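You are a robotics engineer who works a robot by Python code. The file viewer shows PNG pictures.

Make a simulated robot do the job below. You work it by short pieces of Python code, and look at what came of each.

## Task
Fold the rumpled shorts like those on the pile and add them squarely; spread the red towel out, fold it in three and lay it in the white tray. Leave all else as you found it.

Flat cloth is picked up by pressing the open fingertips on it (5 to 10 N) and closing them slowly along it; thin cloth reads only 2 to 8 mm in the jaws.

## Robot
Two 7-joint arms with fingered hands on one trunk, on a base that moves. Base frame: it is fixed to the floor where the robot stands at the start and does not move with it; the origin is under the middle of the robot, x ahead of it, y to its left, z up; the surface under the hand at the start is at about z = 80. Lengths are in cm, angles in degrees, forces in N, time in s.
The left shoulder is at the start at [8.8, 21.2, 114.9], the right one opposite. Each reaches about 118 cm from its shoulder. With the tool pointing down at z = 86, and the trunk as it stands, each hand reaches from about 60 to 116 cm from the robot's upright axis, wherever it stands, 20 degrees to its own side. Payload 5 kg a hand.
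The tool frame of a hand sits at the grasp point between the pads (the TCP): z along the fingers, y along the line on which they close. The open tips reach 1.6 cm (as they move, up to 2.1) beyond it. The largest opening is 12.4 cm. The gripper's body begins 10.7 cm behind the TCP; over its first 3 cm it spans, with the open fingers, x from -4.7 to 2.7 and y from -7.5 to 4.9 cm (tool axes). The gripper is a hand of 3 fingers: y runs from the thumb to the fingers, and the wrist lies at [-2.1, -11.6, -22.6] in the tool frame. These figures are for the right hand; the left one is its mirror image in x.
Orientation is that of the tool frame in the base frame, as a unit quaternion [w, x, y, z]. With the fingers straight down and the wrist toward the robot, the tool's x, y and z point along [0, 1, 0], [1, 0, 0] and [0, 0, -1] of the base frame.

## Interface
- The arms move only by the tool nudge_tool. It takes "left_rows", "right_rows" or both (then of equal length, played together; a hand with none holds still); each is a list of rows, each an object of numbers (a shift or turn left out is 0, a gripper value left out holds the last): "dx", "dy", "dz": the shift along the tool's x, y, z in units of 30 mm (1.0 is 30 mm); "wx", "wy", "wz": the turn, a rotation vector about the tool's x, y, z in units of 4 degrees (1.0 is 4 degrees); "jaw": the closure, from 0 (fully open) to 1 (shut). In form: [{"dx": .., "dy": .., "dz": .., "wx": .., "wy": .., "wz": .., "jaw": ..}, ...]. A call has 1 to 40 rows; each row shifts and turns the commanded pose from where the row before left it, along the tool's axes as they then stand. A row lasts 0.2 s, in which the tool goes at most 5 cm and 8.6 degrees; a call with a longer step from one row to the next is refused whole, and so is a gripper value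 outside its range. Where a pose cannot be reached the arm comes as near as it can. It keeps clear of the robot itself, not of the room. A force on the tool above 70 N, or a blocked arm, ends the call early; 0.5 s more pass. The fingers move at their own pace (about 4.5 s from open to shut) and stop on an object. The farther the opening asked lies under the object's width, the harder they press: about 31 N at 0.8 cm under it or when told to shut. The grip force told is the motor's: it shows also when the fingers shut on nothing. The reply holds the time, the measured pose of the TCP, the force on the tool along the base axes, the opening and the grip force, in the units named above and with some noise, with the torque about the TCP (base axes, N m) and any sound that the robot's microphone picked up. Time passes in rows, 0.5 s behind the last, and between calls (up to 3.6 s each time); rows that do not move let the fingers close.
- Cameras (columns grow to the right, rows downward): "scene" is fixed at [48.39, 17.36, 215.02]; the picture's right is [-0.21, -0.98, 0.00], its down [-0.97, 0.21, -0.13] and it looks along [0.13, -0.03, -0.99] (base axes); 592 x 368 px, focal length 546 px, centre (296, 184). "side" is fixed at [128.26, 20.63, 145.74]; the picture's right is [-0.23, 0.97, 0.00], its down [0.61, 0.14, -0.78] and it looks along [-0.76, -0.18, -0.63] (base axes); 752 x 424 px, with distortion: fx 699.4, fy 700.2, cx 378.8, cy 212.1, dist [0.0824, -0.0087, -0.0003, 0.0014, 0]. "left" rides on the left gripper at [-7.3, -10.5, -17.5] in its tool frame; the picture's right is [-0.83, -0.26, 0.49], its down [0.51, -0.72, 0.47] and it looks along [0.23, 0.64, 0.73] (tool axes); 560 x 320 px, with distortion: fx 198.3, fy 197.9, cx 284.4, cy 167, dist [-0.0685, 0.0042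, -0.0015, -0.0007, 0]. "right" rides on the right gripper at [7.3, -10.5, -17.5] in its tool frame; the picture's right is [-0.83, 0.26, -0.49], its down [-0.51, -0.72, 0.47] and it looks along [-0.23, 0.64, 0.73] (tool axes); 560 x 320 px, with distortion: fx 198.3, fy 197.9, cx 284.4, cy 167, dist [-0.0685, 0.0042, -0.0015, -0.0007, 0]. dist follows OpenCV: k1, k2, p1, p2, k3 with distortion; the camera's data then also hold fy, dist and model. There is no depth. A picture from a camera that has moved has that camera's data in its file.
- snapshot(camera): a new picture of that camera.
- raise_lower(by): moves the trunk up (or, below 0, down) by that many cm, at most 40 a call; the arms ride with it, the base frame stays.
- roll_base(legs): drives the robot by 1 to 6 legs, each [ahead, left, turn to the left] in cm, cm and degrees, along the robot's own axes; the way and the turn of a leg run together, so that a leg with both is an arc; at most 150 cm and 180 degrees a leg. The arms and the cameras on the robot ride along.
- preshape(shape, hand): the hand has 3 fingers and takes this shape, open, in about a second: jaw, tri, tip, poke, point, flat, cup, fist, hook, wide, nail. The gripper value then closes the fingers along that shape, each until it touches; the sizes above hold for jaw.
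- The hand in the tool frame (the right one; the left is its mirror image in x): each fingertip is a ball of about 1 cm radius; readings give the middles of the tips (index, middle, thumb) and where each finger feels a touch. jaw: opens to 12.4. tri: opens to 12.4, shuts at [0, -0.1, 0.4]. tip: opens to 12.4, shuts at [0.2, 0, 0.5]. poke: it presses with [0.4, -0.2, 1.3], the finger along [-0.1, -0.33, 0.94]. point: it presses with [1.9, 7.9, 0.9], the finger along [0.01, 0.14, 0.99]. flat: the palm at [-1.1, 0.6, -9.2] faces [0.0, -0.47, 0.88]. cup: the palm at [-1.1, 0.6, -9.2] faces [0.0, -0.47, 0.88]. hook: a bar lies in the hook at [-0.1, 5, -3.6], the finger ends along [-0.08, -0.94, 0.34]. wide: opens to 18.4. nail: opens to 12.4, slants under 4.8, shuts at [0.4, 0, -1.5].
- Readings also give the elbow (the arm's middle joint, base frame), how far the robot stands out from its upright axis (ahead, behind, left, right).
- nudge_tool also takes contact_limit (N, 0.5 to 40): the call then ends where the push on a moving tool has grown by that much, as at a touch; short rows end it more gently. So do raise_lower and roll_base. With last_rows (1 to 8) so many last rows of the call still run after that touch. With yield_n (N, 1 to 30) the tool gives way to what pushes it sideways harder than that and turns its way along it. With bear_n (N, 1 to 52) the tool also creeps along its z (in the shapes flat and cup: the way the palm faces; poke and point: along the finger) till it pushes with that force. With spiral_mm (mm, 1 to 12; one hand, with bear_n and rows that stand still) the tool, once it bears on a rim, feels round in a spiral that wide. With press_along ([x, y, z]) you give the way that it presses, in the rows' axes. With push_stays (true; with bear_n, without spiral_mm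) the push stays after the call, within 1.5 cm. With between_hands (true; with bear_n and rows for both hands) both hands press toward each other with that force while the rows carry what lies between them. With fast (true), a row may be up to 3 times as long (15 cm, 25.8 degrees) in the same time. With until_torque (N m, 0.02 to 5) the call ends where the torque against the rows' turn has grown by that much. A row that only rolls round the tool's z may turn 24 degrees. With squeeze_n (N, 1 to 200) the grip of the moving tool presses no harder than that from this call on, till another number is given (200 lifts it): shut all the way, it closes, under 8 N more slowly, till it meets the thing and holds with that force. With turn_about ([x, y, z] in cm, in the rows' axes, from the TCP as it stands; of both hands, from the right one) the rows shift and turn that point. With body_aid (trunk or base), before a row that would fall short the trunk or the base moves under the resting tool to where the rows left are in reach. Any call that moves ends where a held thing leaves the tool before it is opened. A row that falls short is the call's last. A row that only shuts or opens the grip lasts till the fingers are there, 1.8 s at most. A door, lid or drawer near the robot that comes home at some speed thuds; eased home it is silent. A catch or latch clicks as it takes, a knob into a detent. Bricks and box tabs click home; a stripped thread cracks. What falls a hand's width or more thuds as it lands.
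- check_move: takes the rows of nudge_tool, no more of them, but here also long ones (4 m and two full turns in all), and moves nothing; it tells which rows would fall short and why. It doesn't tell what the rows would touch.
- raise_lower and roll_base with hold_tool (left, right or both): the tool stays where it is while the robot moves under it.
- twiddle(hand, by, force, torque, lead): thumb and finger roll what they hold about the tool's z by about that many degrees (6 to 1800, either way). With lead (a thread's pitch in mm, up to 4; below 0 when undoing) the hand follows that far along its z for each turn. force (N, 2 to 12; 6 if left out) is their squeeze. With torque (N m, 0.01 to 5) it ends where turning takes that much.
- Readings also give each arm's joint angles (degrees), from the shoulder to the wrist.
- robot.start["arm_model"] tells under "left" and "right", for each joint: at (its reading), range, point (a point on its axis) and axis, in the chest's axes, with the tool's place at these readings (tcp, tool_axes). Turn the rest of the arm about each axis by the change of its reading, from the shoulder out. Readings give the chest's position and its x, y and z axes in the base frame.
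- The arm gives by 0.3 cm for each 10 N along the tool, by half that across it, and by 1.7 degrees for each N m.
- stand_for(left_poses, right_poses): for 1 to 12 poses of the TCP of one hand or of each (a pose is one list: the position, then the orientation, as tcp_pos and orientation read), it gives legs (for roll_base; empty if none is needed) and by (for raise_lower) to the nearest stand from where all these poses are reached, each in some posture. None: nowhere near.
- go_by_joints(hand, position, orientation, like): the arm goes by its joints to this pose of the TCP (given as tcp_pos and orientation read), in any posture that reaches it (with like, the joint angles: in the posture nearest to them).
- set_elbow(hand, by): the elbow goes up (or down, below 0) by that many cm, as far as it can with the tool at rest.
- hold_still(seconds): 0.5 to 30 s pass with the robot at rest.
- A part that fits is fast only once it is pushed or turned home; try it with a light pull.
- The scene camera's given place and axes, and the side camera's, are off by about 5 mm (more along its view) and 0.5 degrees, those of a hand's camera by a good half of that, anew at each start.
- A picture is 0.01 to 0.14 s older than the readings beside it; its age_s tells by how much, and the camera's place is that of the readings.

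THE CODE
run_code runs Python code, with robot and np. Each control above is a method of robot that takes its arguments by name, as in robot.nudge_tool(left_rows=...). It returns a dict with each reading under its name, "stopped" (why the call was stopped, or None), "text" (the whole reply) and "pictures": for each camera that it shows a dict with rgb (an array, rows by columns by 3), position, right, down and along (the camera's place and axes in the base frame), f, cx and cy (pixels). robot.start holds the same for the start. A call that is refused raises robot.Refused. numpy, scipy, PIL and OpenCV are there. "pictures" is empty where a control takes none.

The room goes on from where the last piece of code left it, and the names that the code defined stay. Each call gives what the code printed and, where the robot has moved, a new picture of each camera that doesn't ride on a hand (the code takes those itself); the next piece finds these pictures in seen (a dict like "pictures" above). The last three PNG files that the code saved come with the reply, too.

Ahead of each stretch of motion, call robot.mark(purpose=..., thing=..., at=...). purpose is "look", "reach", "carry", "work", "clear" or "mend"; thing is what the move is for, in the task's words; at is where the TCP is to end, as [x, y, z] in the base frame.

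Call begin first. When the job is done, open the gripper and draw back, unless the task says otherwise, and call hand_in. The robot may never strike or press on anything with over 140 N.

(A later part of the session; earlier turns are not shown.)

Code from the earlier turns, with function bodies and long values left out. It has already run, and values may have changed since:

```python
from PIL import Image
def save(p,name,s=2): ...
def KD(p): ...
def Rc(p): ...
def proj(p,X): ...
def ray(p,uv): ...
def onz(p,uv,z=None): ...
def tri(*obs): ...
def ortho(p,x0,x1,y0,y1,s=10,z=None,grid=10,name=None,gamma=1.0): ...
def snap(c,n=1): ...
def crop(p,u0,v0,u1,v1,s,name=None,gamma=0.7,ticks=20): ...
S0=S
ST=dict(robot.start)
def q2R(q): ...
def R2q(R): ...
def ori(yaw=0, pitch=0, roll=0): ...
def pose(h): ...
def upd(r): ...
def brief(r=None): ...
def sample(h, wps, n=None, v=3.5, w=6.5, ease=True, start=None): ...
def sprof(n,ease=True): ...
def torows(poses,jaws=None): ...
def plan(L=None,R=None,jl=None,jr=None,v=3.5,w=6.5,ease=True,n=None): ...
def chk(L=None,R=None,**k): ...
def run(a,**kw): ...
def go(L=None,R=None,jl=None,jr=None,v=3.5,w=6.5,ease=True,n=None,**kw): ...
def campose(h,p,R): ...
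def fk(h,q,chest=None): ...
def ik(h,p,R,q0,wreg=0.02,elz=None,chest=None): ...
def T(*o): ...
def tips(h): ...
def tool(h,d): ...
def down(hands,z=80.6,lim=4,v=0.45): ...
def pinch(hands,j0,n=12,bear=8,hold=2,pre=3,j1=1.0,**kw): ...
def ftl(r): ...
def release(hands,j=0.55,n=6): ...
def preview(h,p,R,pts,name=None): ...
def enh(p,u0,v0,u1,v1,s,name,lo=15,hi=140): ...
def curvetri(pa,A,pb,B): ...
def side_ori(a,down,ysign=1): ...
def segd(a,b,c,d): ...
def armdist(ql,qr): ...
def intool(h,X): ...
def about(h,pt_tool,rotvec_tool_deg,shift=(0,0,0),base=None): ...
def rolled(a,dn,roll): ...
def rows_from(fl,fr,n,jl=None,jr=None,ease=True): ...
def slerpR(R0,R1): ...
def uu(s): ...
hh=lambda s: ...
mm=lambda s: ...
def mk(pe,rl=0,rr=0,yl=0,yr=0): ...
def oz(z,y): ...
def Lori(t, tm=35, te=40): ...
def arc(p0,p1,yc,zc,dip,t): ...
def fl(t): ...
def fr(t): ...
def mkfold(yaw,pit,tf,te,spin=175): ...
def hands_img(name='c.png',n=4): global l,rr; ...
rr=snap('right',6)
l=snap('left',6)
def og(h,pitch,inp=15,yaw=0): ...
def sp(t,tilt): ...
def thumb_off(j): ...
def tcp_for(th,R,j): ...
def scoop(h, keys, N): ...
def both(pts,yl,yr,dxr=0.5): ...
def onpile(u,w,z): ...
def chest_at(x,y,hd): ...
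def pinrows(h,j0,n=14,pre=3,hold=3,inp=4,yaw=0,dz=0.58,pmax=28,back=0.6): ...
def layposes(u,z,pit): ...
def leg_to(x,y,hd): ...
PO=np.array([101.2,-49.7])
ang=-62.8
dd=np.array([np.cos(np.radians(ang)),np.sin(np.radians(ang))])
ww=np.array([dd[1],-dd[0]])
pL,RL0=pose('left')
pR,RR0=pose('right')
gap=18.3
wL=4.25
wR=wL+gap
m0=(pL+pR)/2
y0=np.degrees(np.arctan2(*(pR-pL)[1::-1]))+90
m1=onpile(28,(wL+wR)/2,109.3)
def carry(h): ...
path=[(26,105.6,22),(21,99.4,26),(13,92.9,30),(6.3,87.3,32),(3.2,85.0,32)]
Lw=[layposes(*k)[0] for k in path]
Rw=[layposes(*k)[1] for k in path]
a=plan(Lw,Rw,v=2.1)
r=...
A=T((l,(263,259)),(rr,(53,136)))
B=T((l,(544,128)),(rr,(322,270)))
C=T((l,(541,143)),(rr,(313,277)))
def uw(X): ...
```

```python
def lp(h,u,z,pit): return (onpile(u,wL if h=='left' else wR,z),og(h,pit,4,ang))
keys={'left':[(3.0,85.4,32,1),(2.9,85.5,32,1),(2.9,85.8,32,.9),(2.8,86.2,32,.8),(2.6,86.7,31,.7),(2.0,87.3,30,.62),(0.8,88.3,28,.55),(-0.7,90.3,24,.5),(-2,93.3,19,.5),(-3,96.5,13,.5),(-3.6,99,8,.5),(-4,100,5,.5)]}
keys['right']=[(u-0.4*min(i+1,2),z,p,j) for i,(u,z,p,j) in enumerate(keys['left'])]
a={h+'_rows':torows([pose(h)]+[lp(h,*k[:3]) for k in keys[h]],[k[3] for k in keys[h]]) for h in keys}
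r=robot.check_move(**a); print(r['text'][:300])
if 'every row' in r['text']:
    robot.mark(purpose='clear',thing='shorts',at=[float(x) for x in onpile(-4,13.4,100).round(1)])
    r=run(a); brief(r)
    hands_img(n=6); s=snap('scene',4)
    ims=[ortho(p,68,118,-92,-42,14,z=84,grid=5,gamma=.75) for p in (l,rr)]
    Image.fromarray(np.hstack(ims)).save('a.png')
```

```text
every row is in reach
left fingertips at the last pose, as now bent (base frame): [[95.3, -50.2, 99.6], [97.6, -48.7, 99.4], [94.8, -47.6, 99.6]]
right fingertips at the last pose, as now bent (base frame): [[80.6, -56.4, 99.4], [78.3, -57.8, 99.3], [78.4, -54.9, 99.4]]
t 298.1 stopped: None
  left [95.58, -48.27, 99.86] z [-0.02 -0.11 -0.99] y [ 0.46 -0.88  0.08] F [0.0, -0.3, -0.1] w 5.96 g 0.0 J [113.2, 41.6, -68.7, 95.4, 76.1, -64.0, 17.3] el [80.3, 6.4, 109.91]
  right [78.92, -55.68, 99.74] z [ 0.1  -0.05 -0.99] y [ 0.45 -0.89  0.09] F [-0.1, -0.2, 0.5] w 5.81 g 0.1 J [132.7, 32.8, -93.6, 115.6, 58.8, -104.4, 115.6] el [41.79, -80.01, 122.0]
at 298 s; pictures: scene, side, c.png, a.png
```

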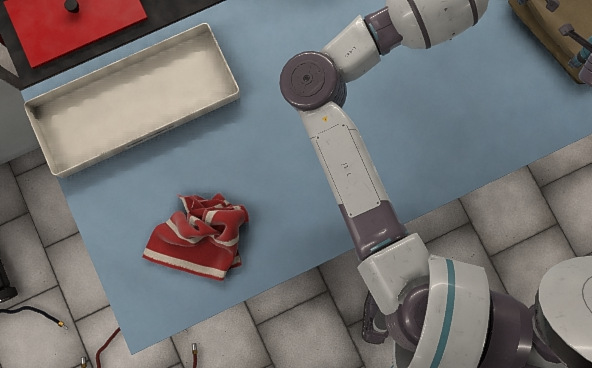

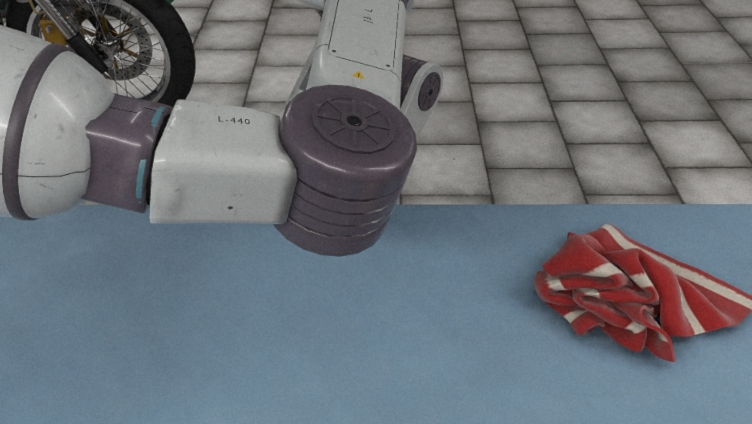

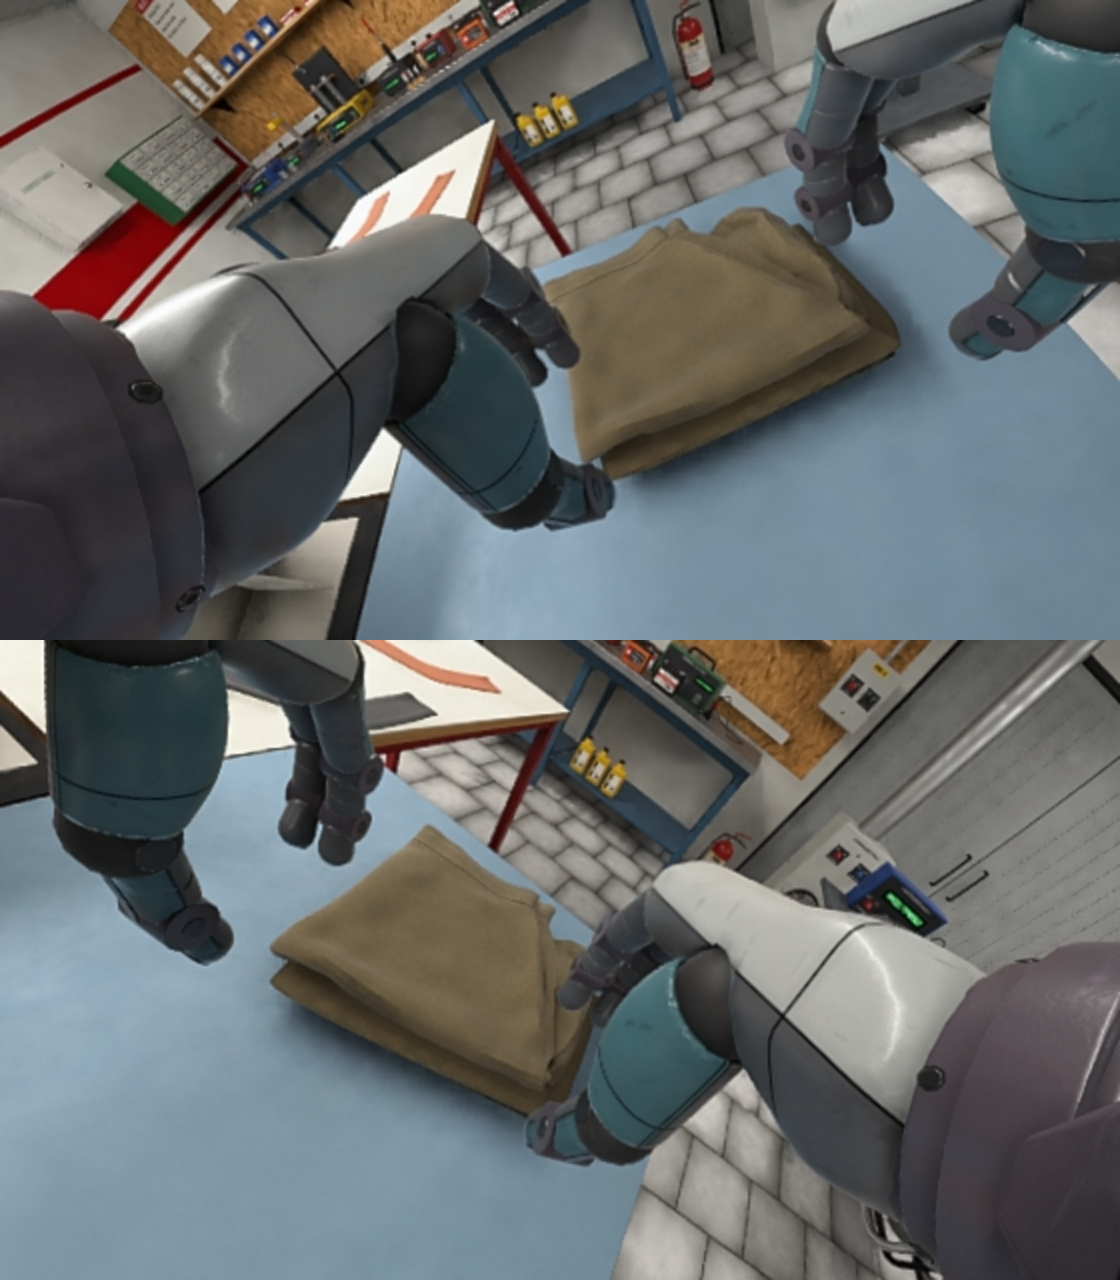

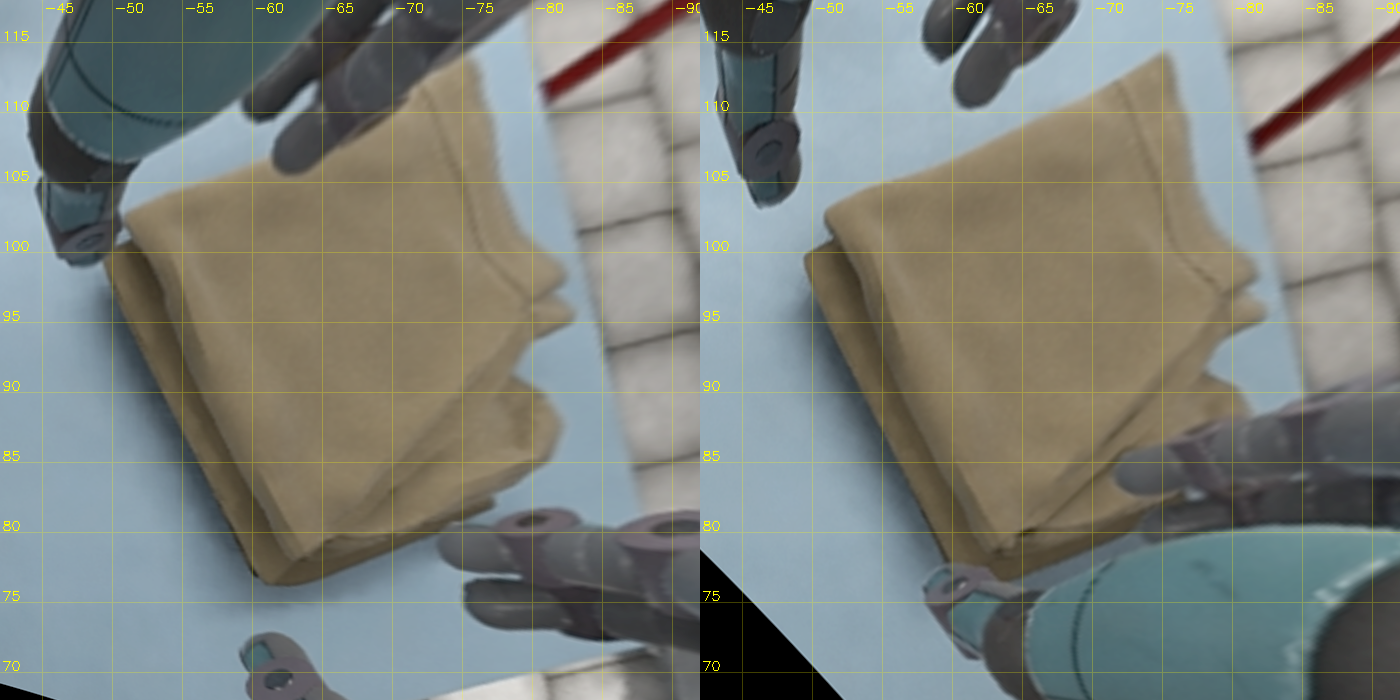

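```python
Lp,Rp=l,rr
enh(l,260,90,460,250,6,'a.png',15,140); enh(rr,125,80,310,250,6,'b.png',15,140); enh(s,490,0,592,100,9,'c.png',15,140)
```

```text
at 298 s; pictures: a.png, b.png, c.png
```

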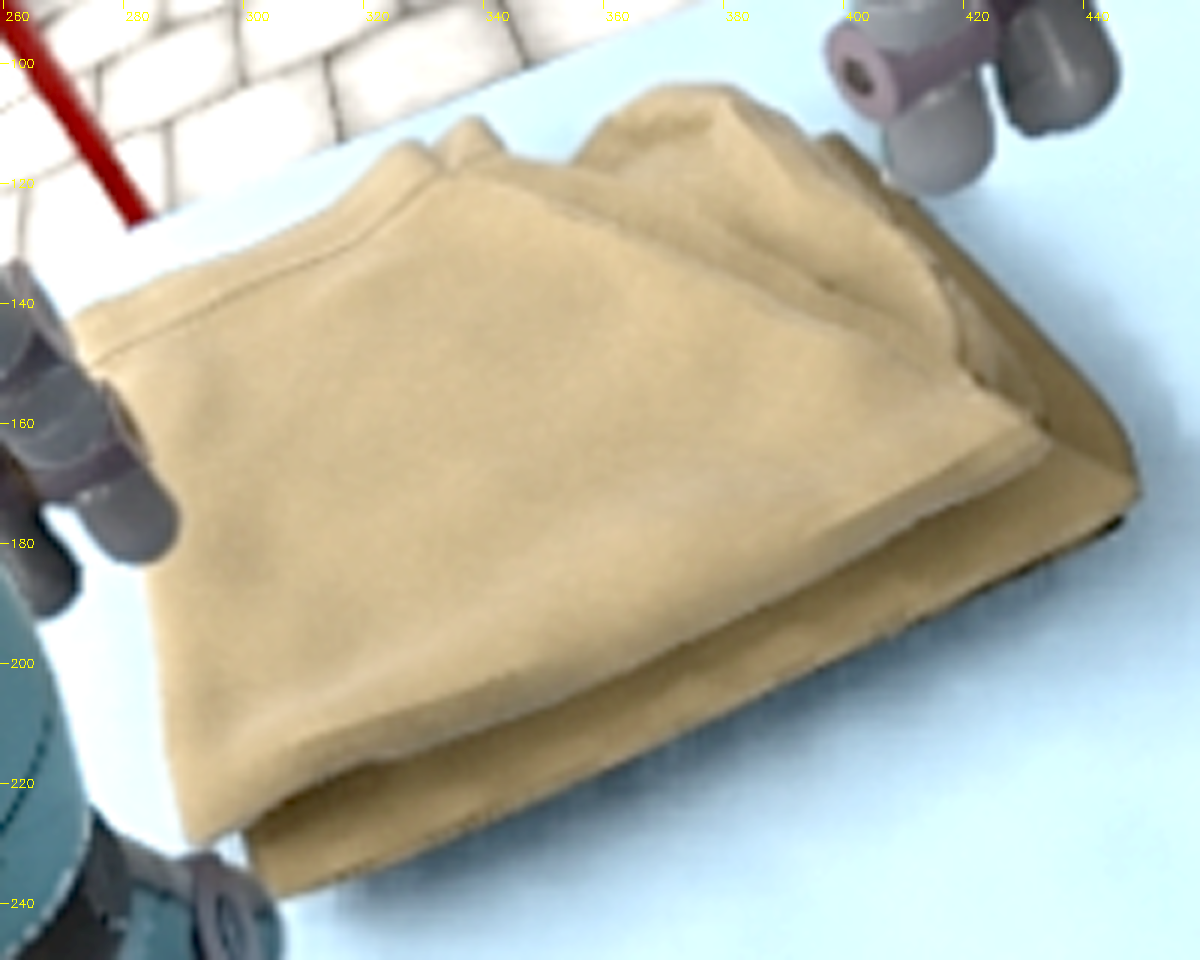

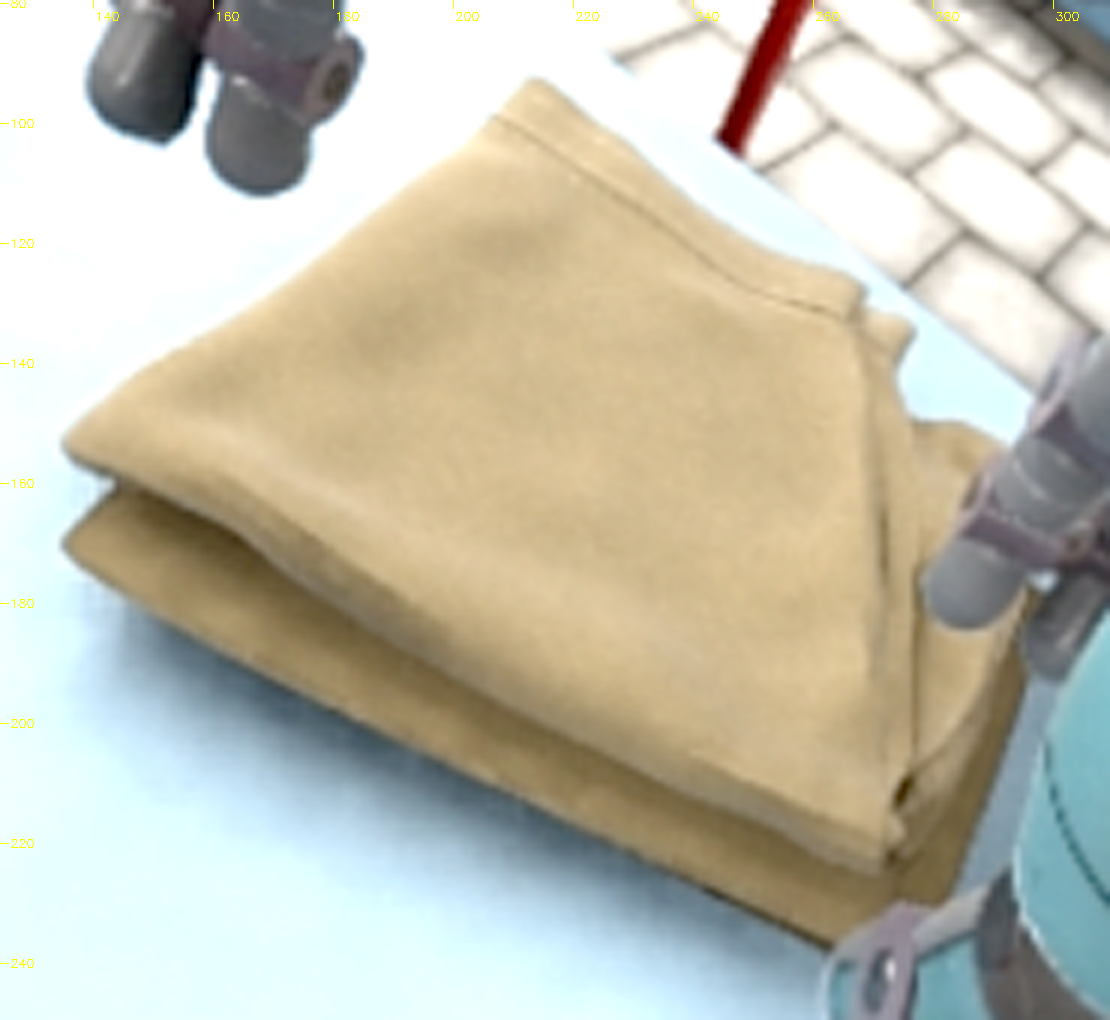

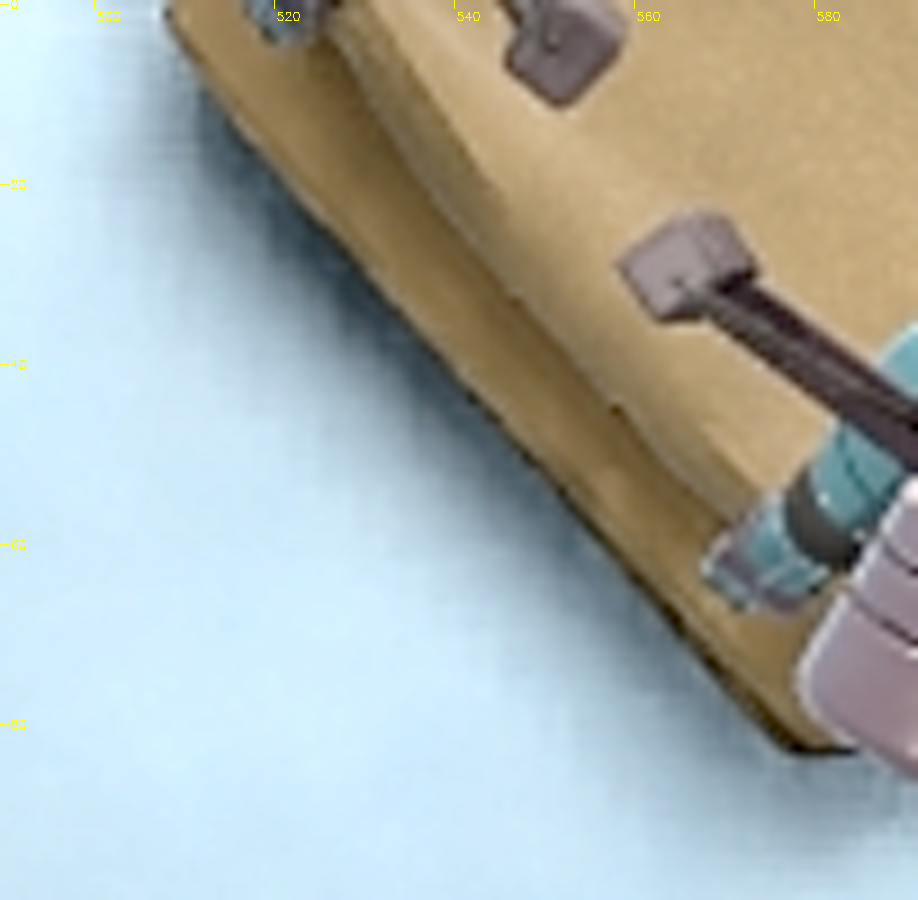

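```python
for n,a_,b_ in [('packet fold L',(292,229),(135,153)),('packet fold R',(434,164),(273,224)),('pile fold L',(306,239),(135,170)),('waist outer top',(328,113),(269,128)),('waist outer low',(338,109),(277,134)),('seam outer',(333,118),(267,133))]:
    X=T((l,a_),(rr,b_)); print(n,uw(X[0]),X[1])
for z in (83.5,84.5,85.5):
    print(z,'waist L',uw(onz(rr,(214,92),z)),'hem',uw(onz(l,(378,104),z)),uw(onz(l,(356,115),z)),'mid fold',uw(onz(rr,(200,194),z)),uw(onz(l,(360,205),z)),uw(onz(s,(546,31),z)))
print('pile hem',uw(onz(l,(398,112),82)),'pile edge scene',uw(onz(s,(542,43),82.4)))
```

```text
packet fold L (0.6, 0.3, 86.4) [0.01 0.01]
packet fold R (0.4, 25.9, 85.7) [0.13 0.13]
pile fold L (-1.7, 2.0, 85.8) [0.06 0.06]
waist outer top (25.9, 17.5, 85.0) [0.17 0.17]
waist outer low (25.4, 20.1, 84.9) [0.15 0.15]
seam outer (22.6, 17.6, 85.7) [0.03 0.03]
83.5 waist L (29.4, -0.0, 83.5) hem (21.6, 28.4, 83.5) (22.0, 22.8, 83.5) mid fold (0.8, 12.0, 83.5) (0.7, 12.6, 83.5) (0.6, 12.8, 83.5)
84.5 waist L (28.0, 0.5, 84.5) hem (20.5, 27.9, 84.5) (20.9, 22.5, 84.5) mid fold (0.3, 12.2, 84.5) (0.2, 12.6, 84.5) (-0.0, 12.8, 84.5)
85.5 waist L (26.6, 1.0, 85.5) hem (19.4, 27.3, 85.5) (19.7, 22.1, 85.5) mid fold (-0.3, 12.3, 85.5) (-0.3, 12.5, 85.5) (-0.7, 12.9, 85.5)
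pile hem (17.6, 30.8, 82.0) pile edge scene (-1.6, 14.5, 82.4)
at 298 s; pictures: none, as the robot has not moved
```

```python
s=snap('scene',12); d=snap('side',12); St,Dt=s,d
crop(s,130,180,262,292,9,'a.png',gamma=.8); crop(d,520,210,752,375,6,'b.png',gamma=.8); ortho(s,38,78,20,62,24,z=81,grid=5,name='c.png',gamma=.8)
```

```text
at 298 s; pictures: a.png, b.png, c.png
```

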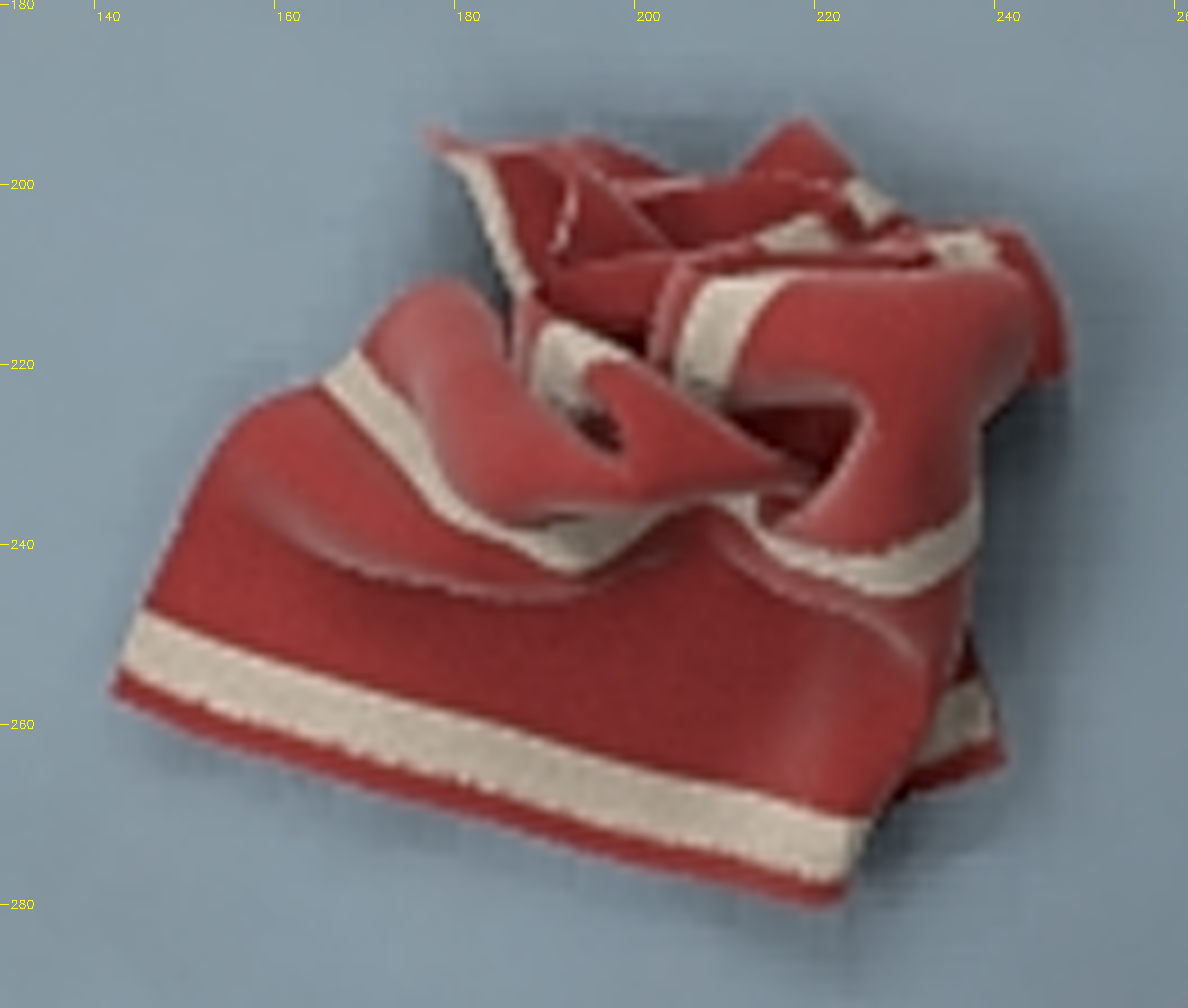

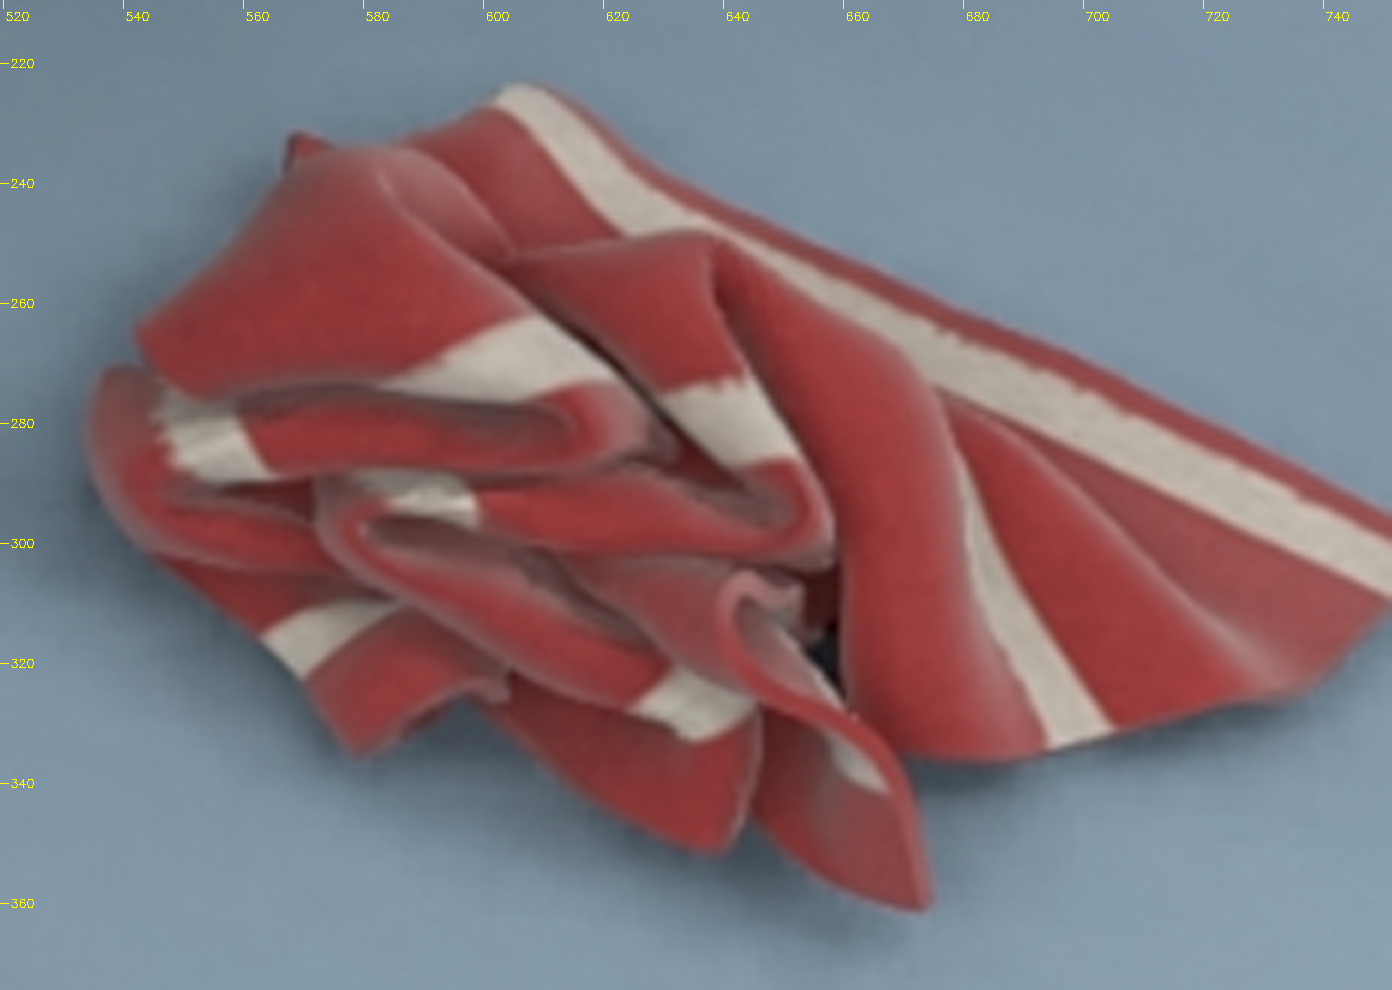

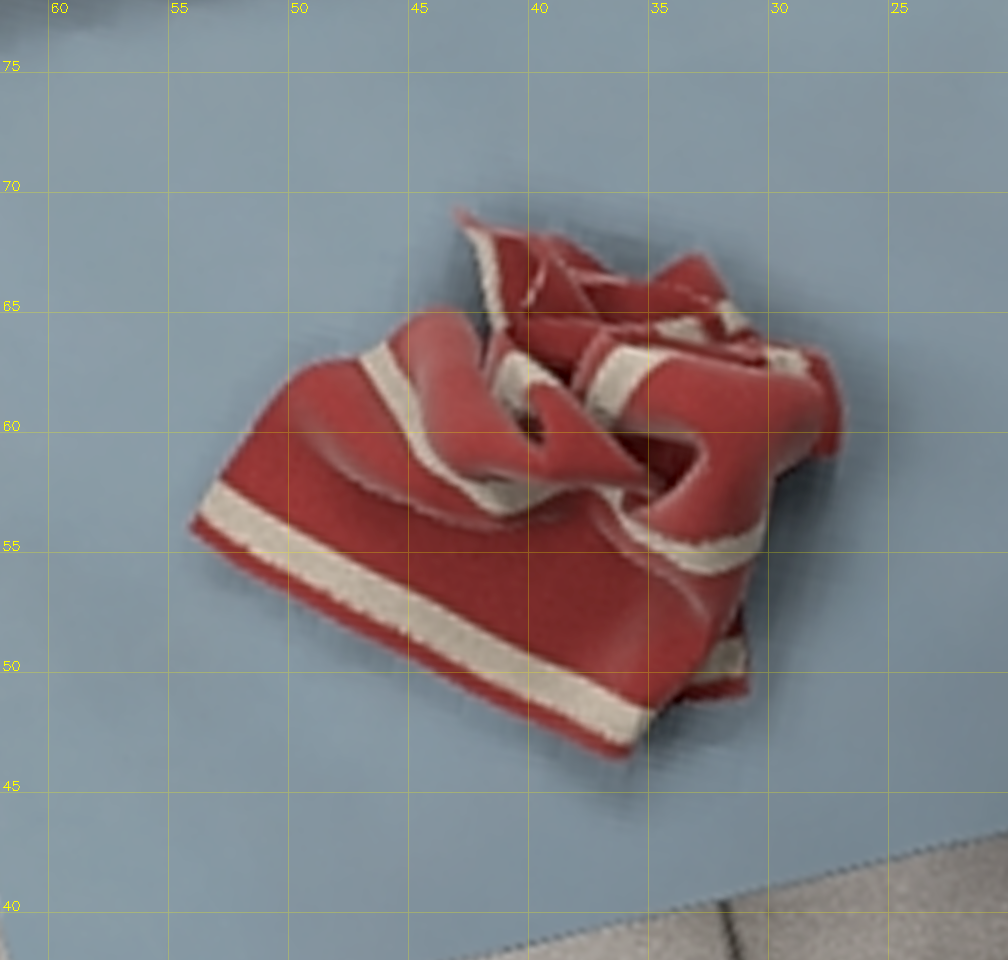

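```python
ortho(s,-10,70,0,130,8,z=0,grid=10,name='a.png',gamma=.8); ortho(d,-130,0,-60,110,6,z=0,grid=20,name='b.png',gamma=.8)
ortho(s,70,120,15,85,16,z=85,grid=5,name='c.png',gamma=1.0)
```

```text
at 298 s; pictures: a.png, b.png, c.png
```

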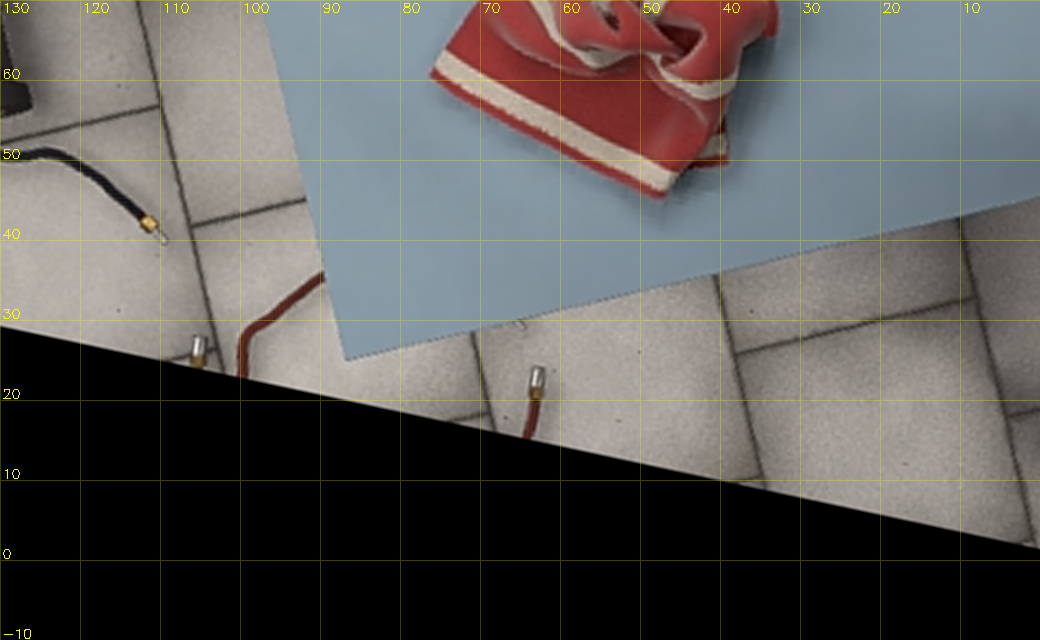

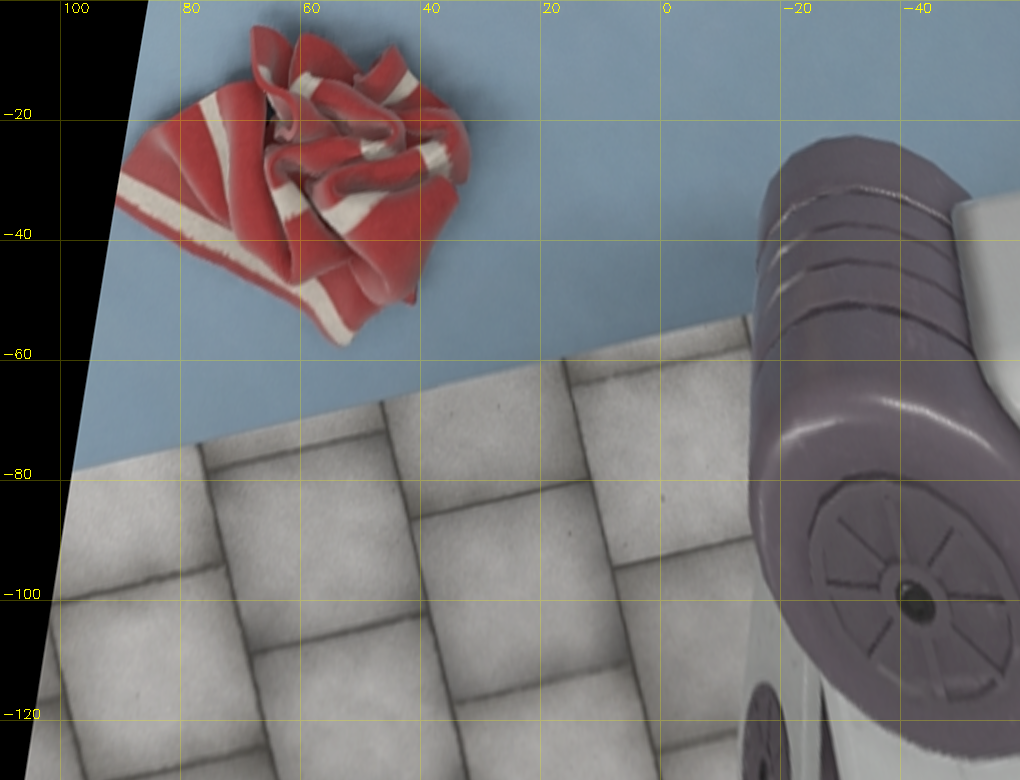

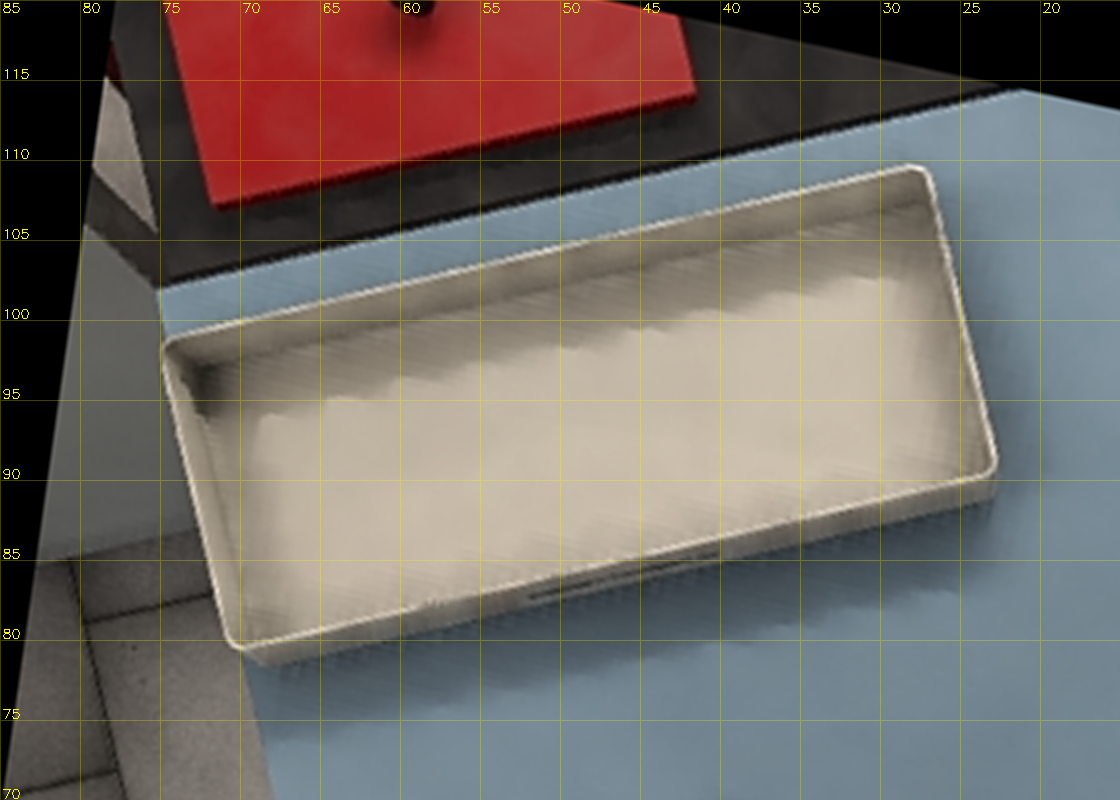

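```python
lg=leg_to(-20,21,8); print(lg)
robot.mark(purpose='reach',thing='red towel',at=[56,42,100])
r=upd(robot.roll_base(legs=[lg])); brief(r); print(ST['robot x, y, heading'])
hands_img(n=6); s=snap('scene',4); crop(s,480,0,592,110,7,'a.png')
```

```text
[-42.9336369087577, 33.352962947854124, 34.6]
t 302.1 stopped: None
  left [61.7, 42.41, 99.93] z [ 0.04 -0.1  -0.99] y [ 0.88 -0.46  0.09] F [0.0, -0.2, 0.1] w 5.96 g 0.1 J [113.2, 41.6, -68.7, 95.3, 76.1, -64.0, 17.3] el [17.9, 78.39, 109.9]
  right [52.41, 26.74, 99.71] z [ 0.11  0.02 -0.99] y [ 0.88 -0.47  0.09] F [-0.2, -0.1, 0.3] w 5.81 g 0.1 J [132.7, 32.8, -93.6, 115.5, 58.7, -104.4, 115.6] el [35.91, -14.5, 121.89]
[-20.42, 21.44, 8.7]
at 302 s; pictures: scene, side, c.png, a.png
```

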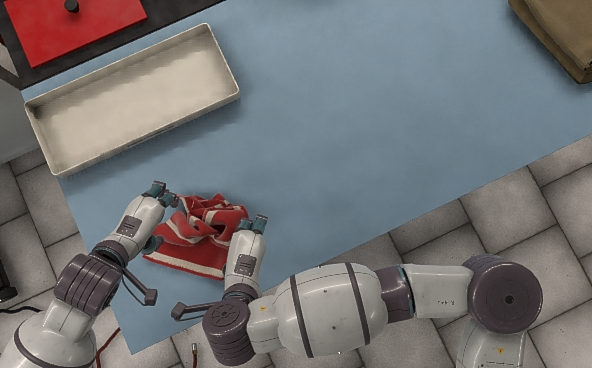

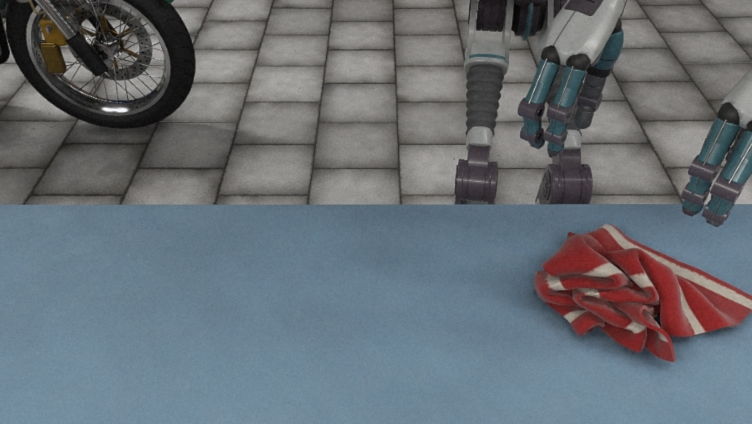

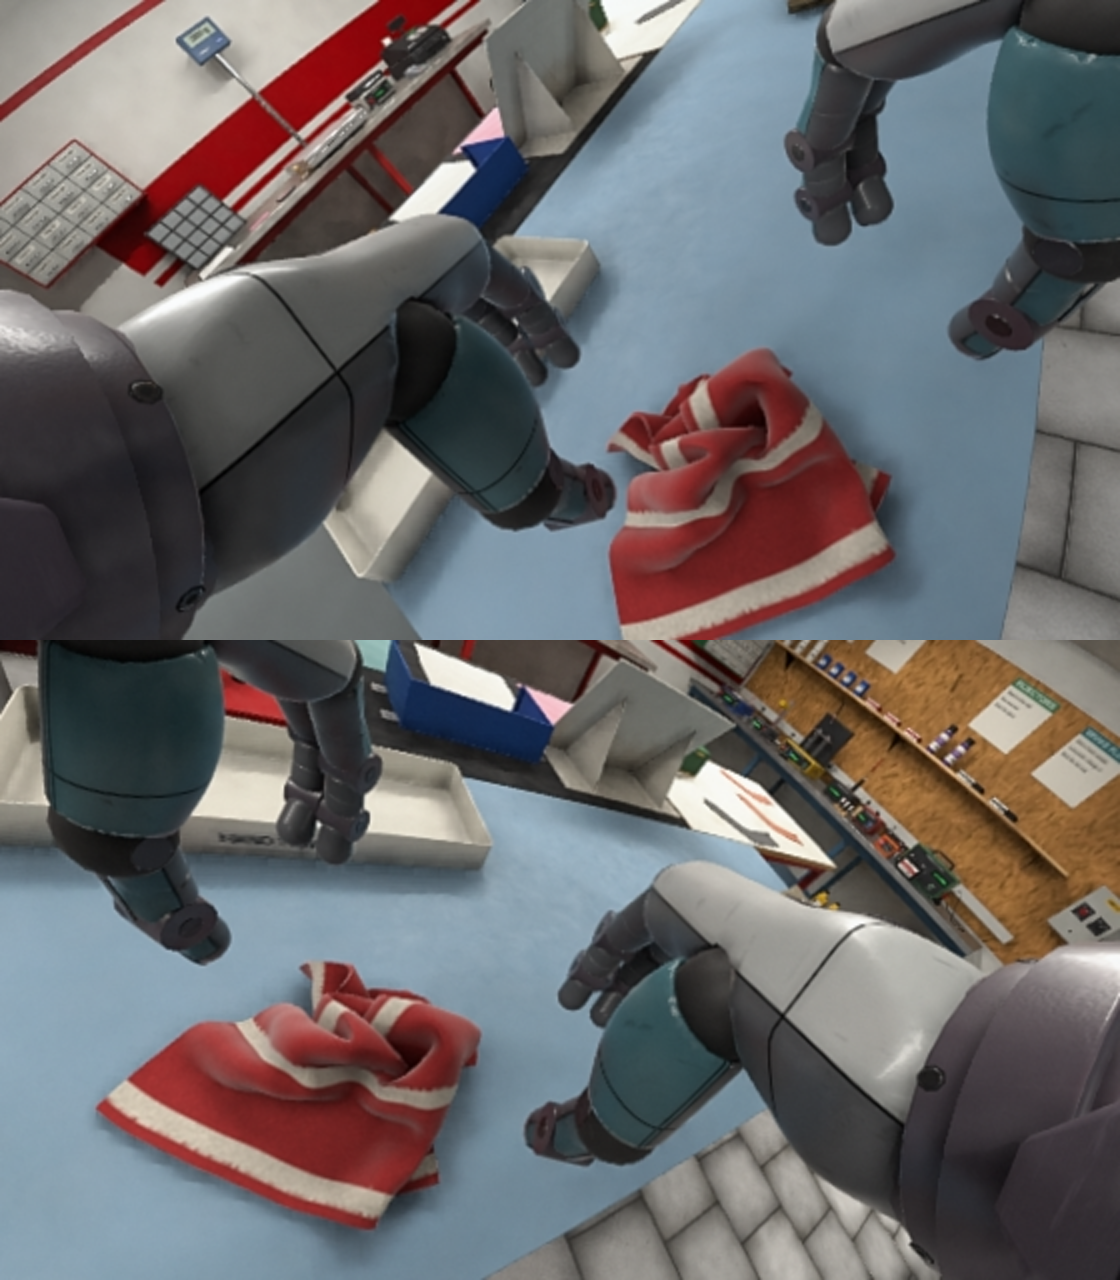

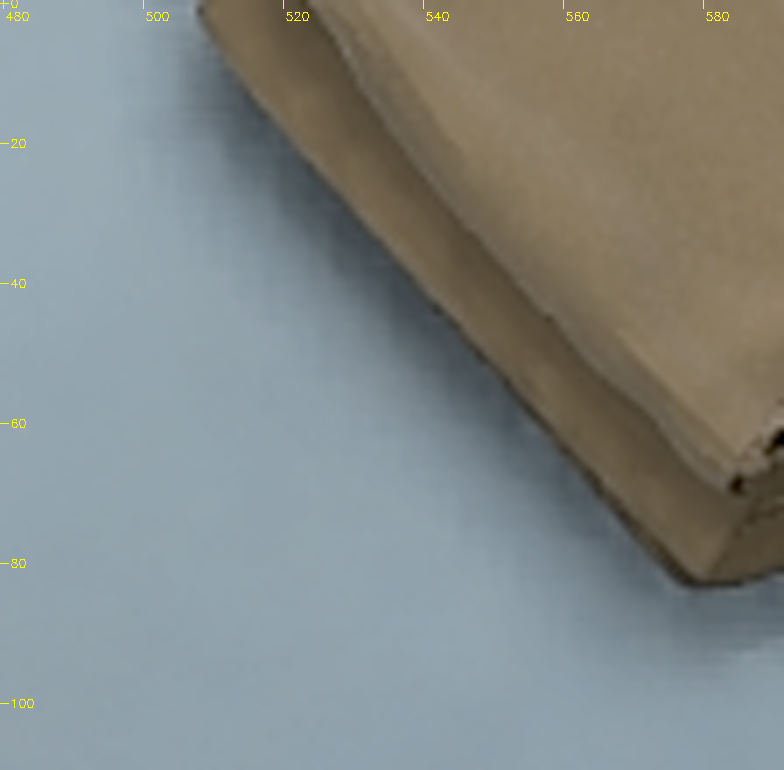

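```python
Lt,Rt=l,rr
print(l['position'],rr['position'])
enh(l,380,190,470,310,7,'a.png',10,200); enh(rr,150,190,250,305,7,'b.png',10,200)
print('A',T((St,(142,256)),(rr,(48,234))),onz(rr,(48,234),80.4))
print('pleat',T((St,(223,280)),(rr,(187,294)),(l,(446,278))),T((rr,(187,294)),(l,(446,278))))
print('B',T((St,(241,264)),(rr,(219,271)),(l,(445,238))),onz(rr,(219,271),80.4),onz(l,(445,238),80.4))
print('C',T((St,(177,194)),(rr,(150,162)),(l,(304,224))))
```

```text
[ 48.17  42.54 116.91] [ 44.61  37.8  116.7 ]
A (array([56.4, 53.8, 80.3]), array([0.55, 0.55])) [56.57911498 53.16863747 80.4       ]
pleat (array([46.7, 35.4, 84.1]), array([0.37, 0.37, 0.29])) (array([47. , 35. , 81.8]), array([0.2, 0.2]))
B (array([49.3, 30.6, 83.3]), array([0.14, 0.17, 0.11])) [49.87155454 29.9206913  80.4       ] [49.38902138 29.74368835 80.4       ]
C (array([68.8, 42.1, 82.6]), array([0.52, 0.17, 0.38]))
at 302 s; pictures: a.png, b.png
```

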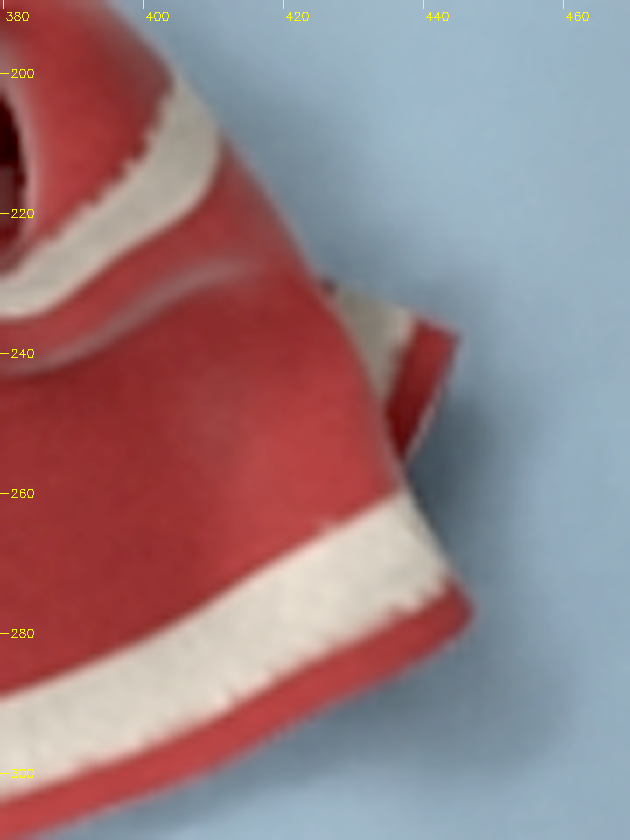

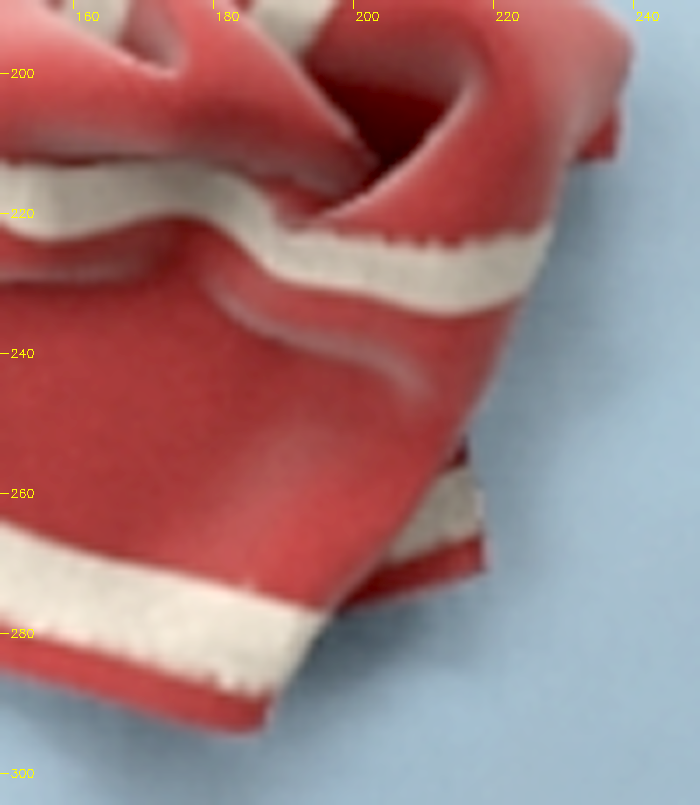

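```python
A=np.array([56.5,53.3]); yw=-28; n=np.array([np.cos(np.radians(yw)),np.sin(np.radians(yw))]); e1=np.array([n[1],-n[0]])
g=A+2.7*e1+4.0*n; print(g)
Lw=[((g[0]+.5,g[1]-1.5,90),ori(yw,1)),((g[0],g[1],83.6),ori(yw,1))]
Rw=[((49,23,95),ori(-12,10)),((47,22,91),ori(-5,12))]
a=plan(Lw,Rw,jl=.64,jr=.6,v=2.8); r=robot.check_move(**a); print(r['text'][:300])
robot.mark(purpose='reach',thing='red towel',at=[float(g[0]),float(g[1]),82])
r=run(a); brief(r); print(tips('left'))
hands_img(n=6)
ortho(l,48,70,40,62,35,z=80.6,grid=5,name='a.png',gamma=.8)
```

```text
[58.76421715 49.03815525]
every row is in reach
left fingertips at the last pose, as now bent (base frame): [[62.0, 46.2, 83.2], [63.2, 48.4, 83.2], [55.1, 50.9, 83.1]]
right fingertips at the last pose, as now bent (base frame): [[51.2, 22.4, 91.3], [51.1, 20.0, 91.3], [43.1, 22.2, 89.7]]
t 304.9 stopped: None
  left [58.83, 48.92, 83.6] z [ 0.01 -0.01 -1.  ] y [ 0.88 -0.47  0.02] F [0.4, -0.7, 0.0] w 4.39 g 0.1 J [101.6, 47.3, -72.8, 97.2, 68.2, -56.1, 13.1] el [12.59, 81.19, 104.29]
  right [47.06, 21.85, 90.98] z [ 0.21 -0.02 -0.98] y [ 0.97 -0.09  0.21] F [-0.2, 0.1, 0.7] w 4.95 g 0.1 J [127.0, 43.4, -102.5, 131.5, 38.5, -92.8, 104.6] el [32.5, -22.49, 117.9]
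[[61.3 46.7 83.2]
 [62.4 48.8 83.1]
 [55.9 50.5 83.2]]
at 305 s; pictures: scene, side, c.png, a.png
```

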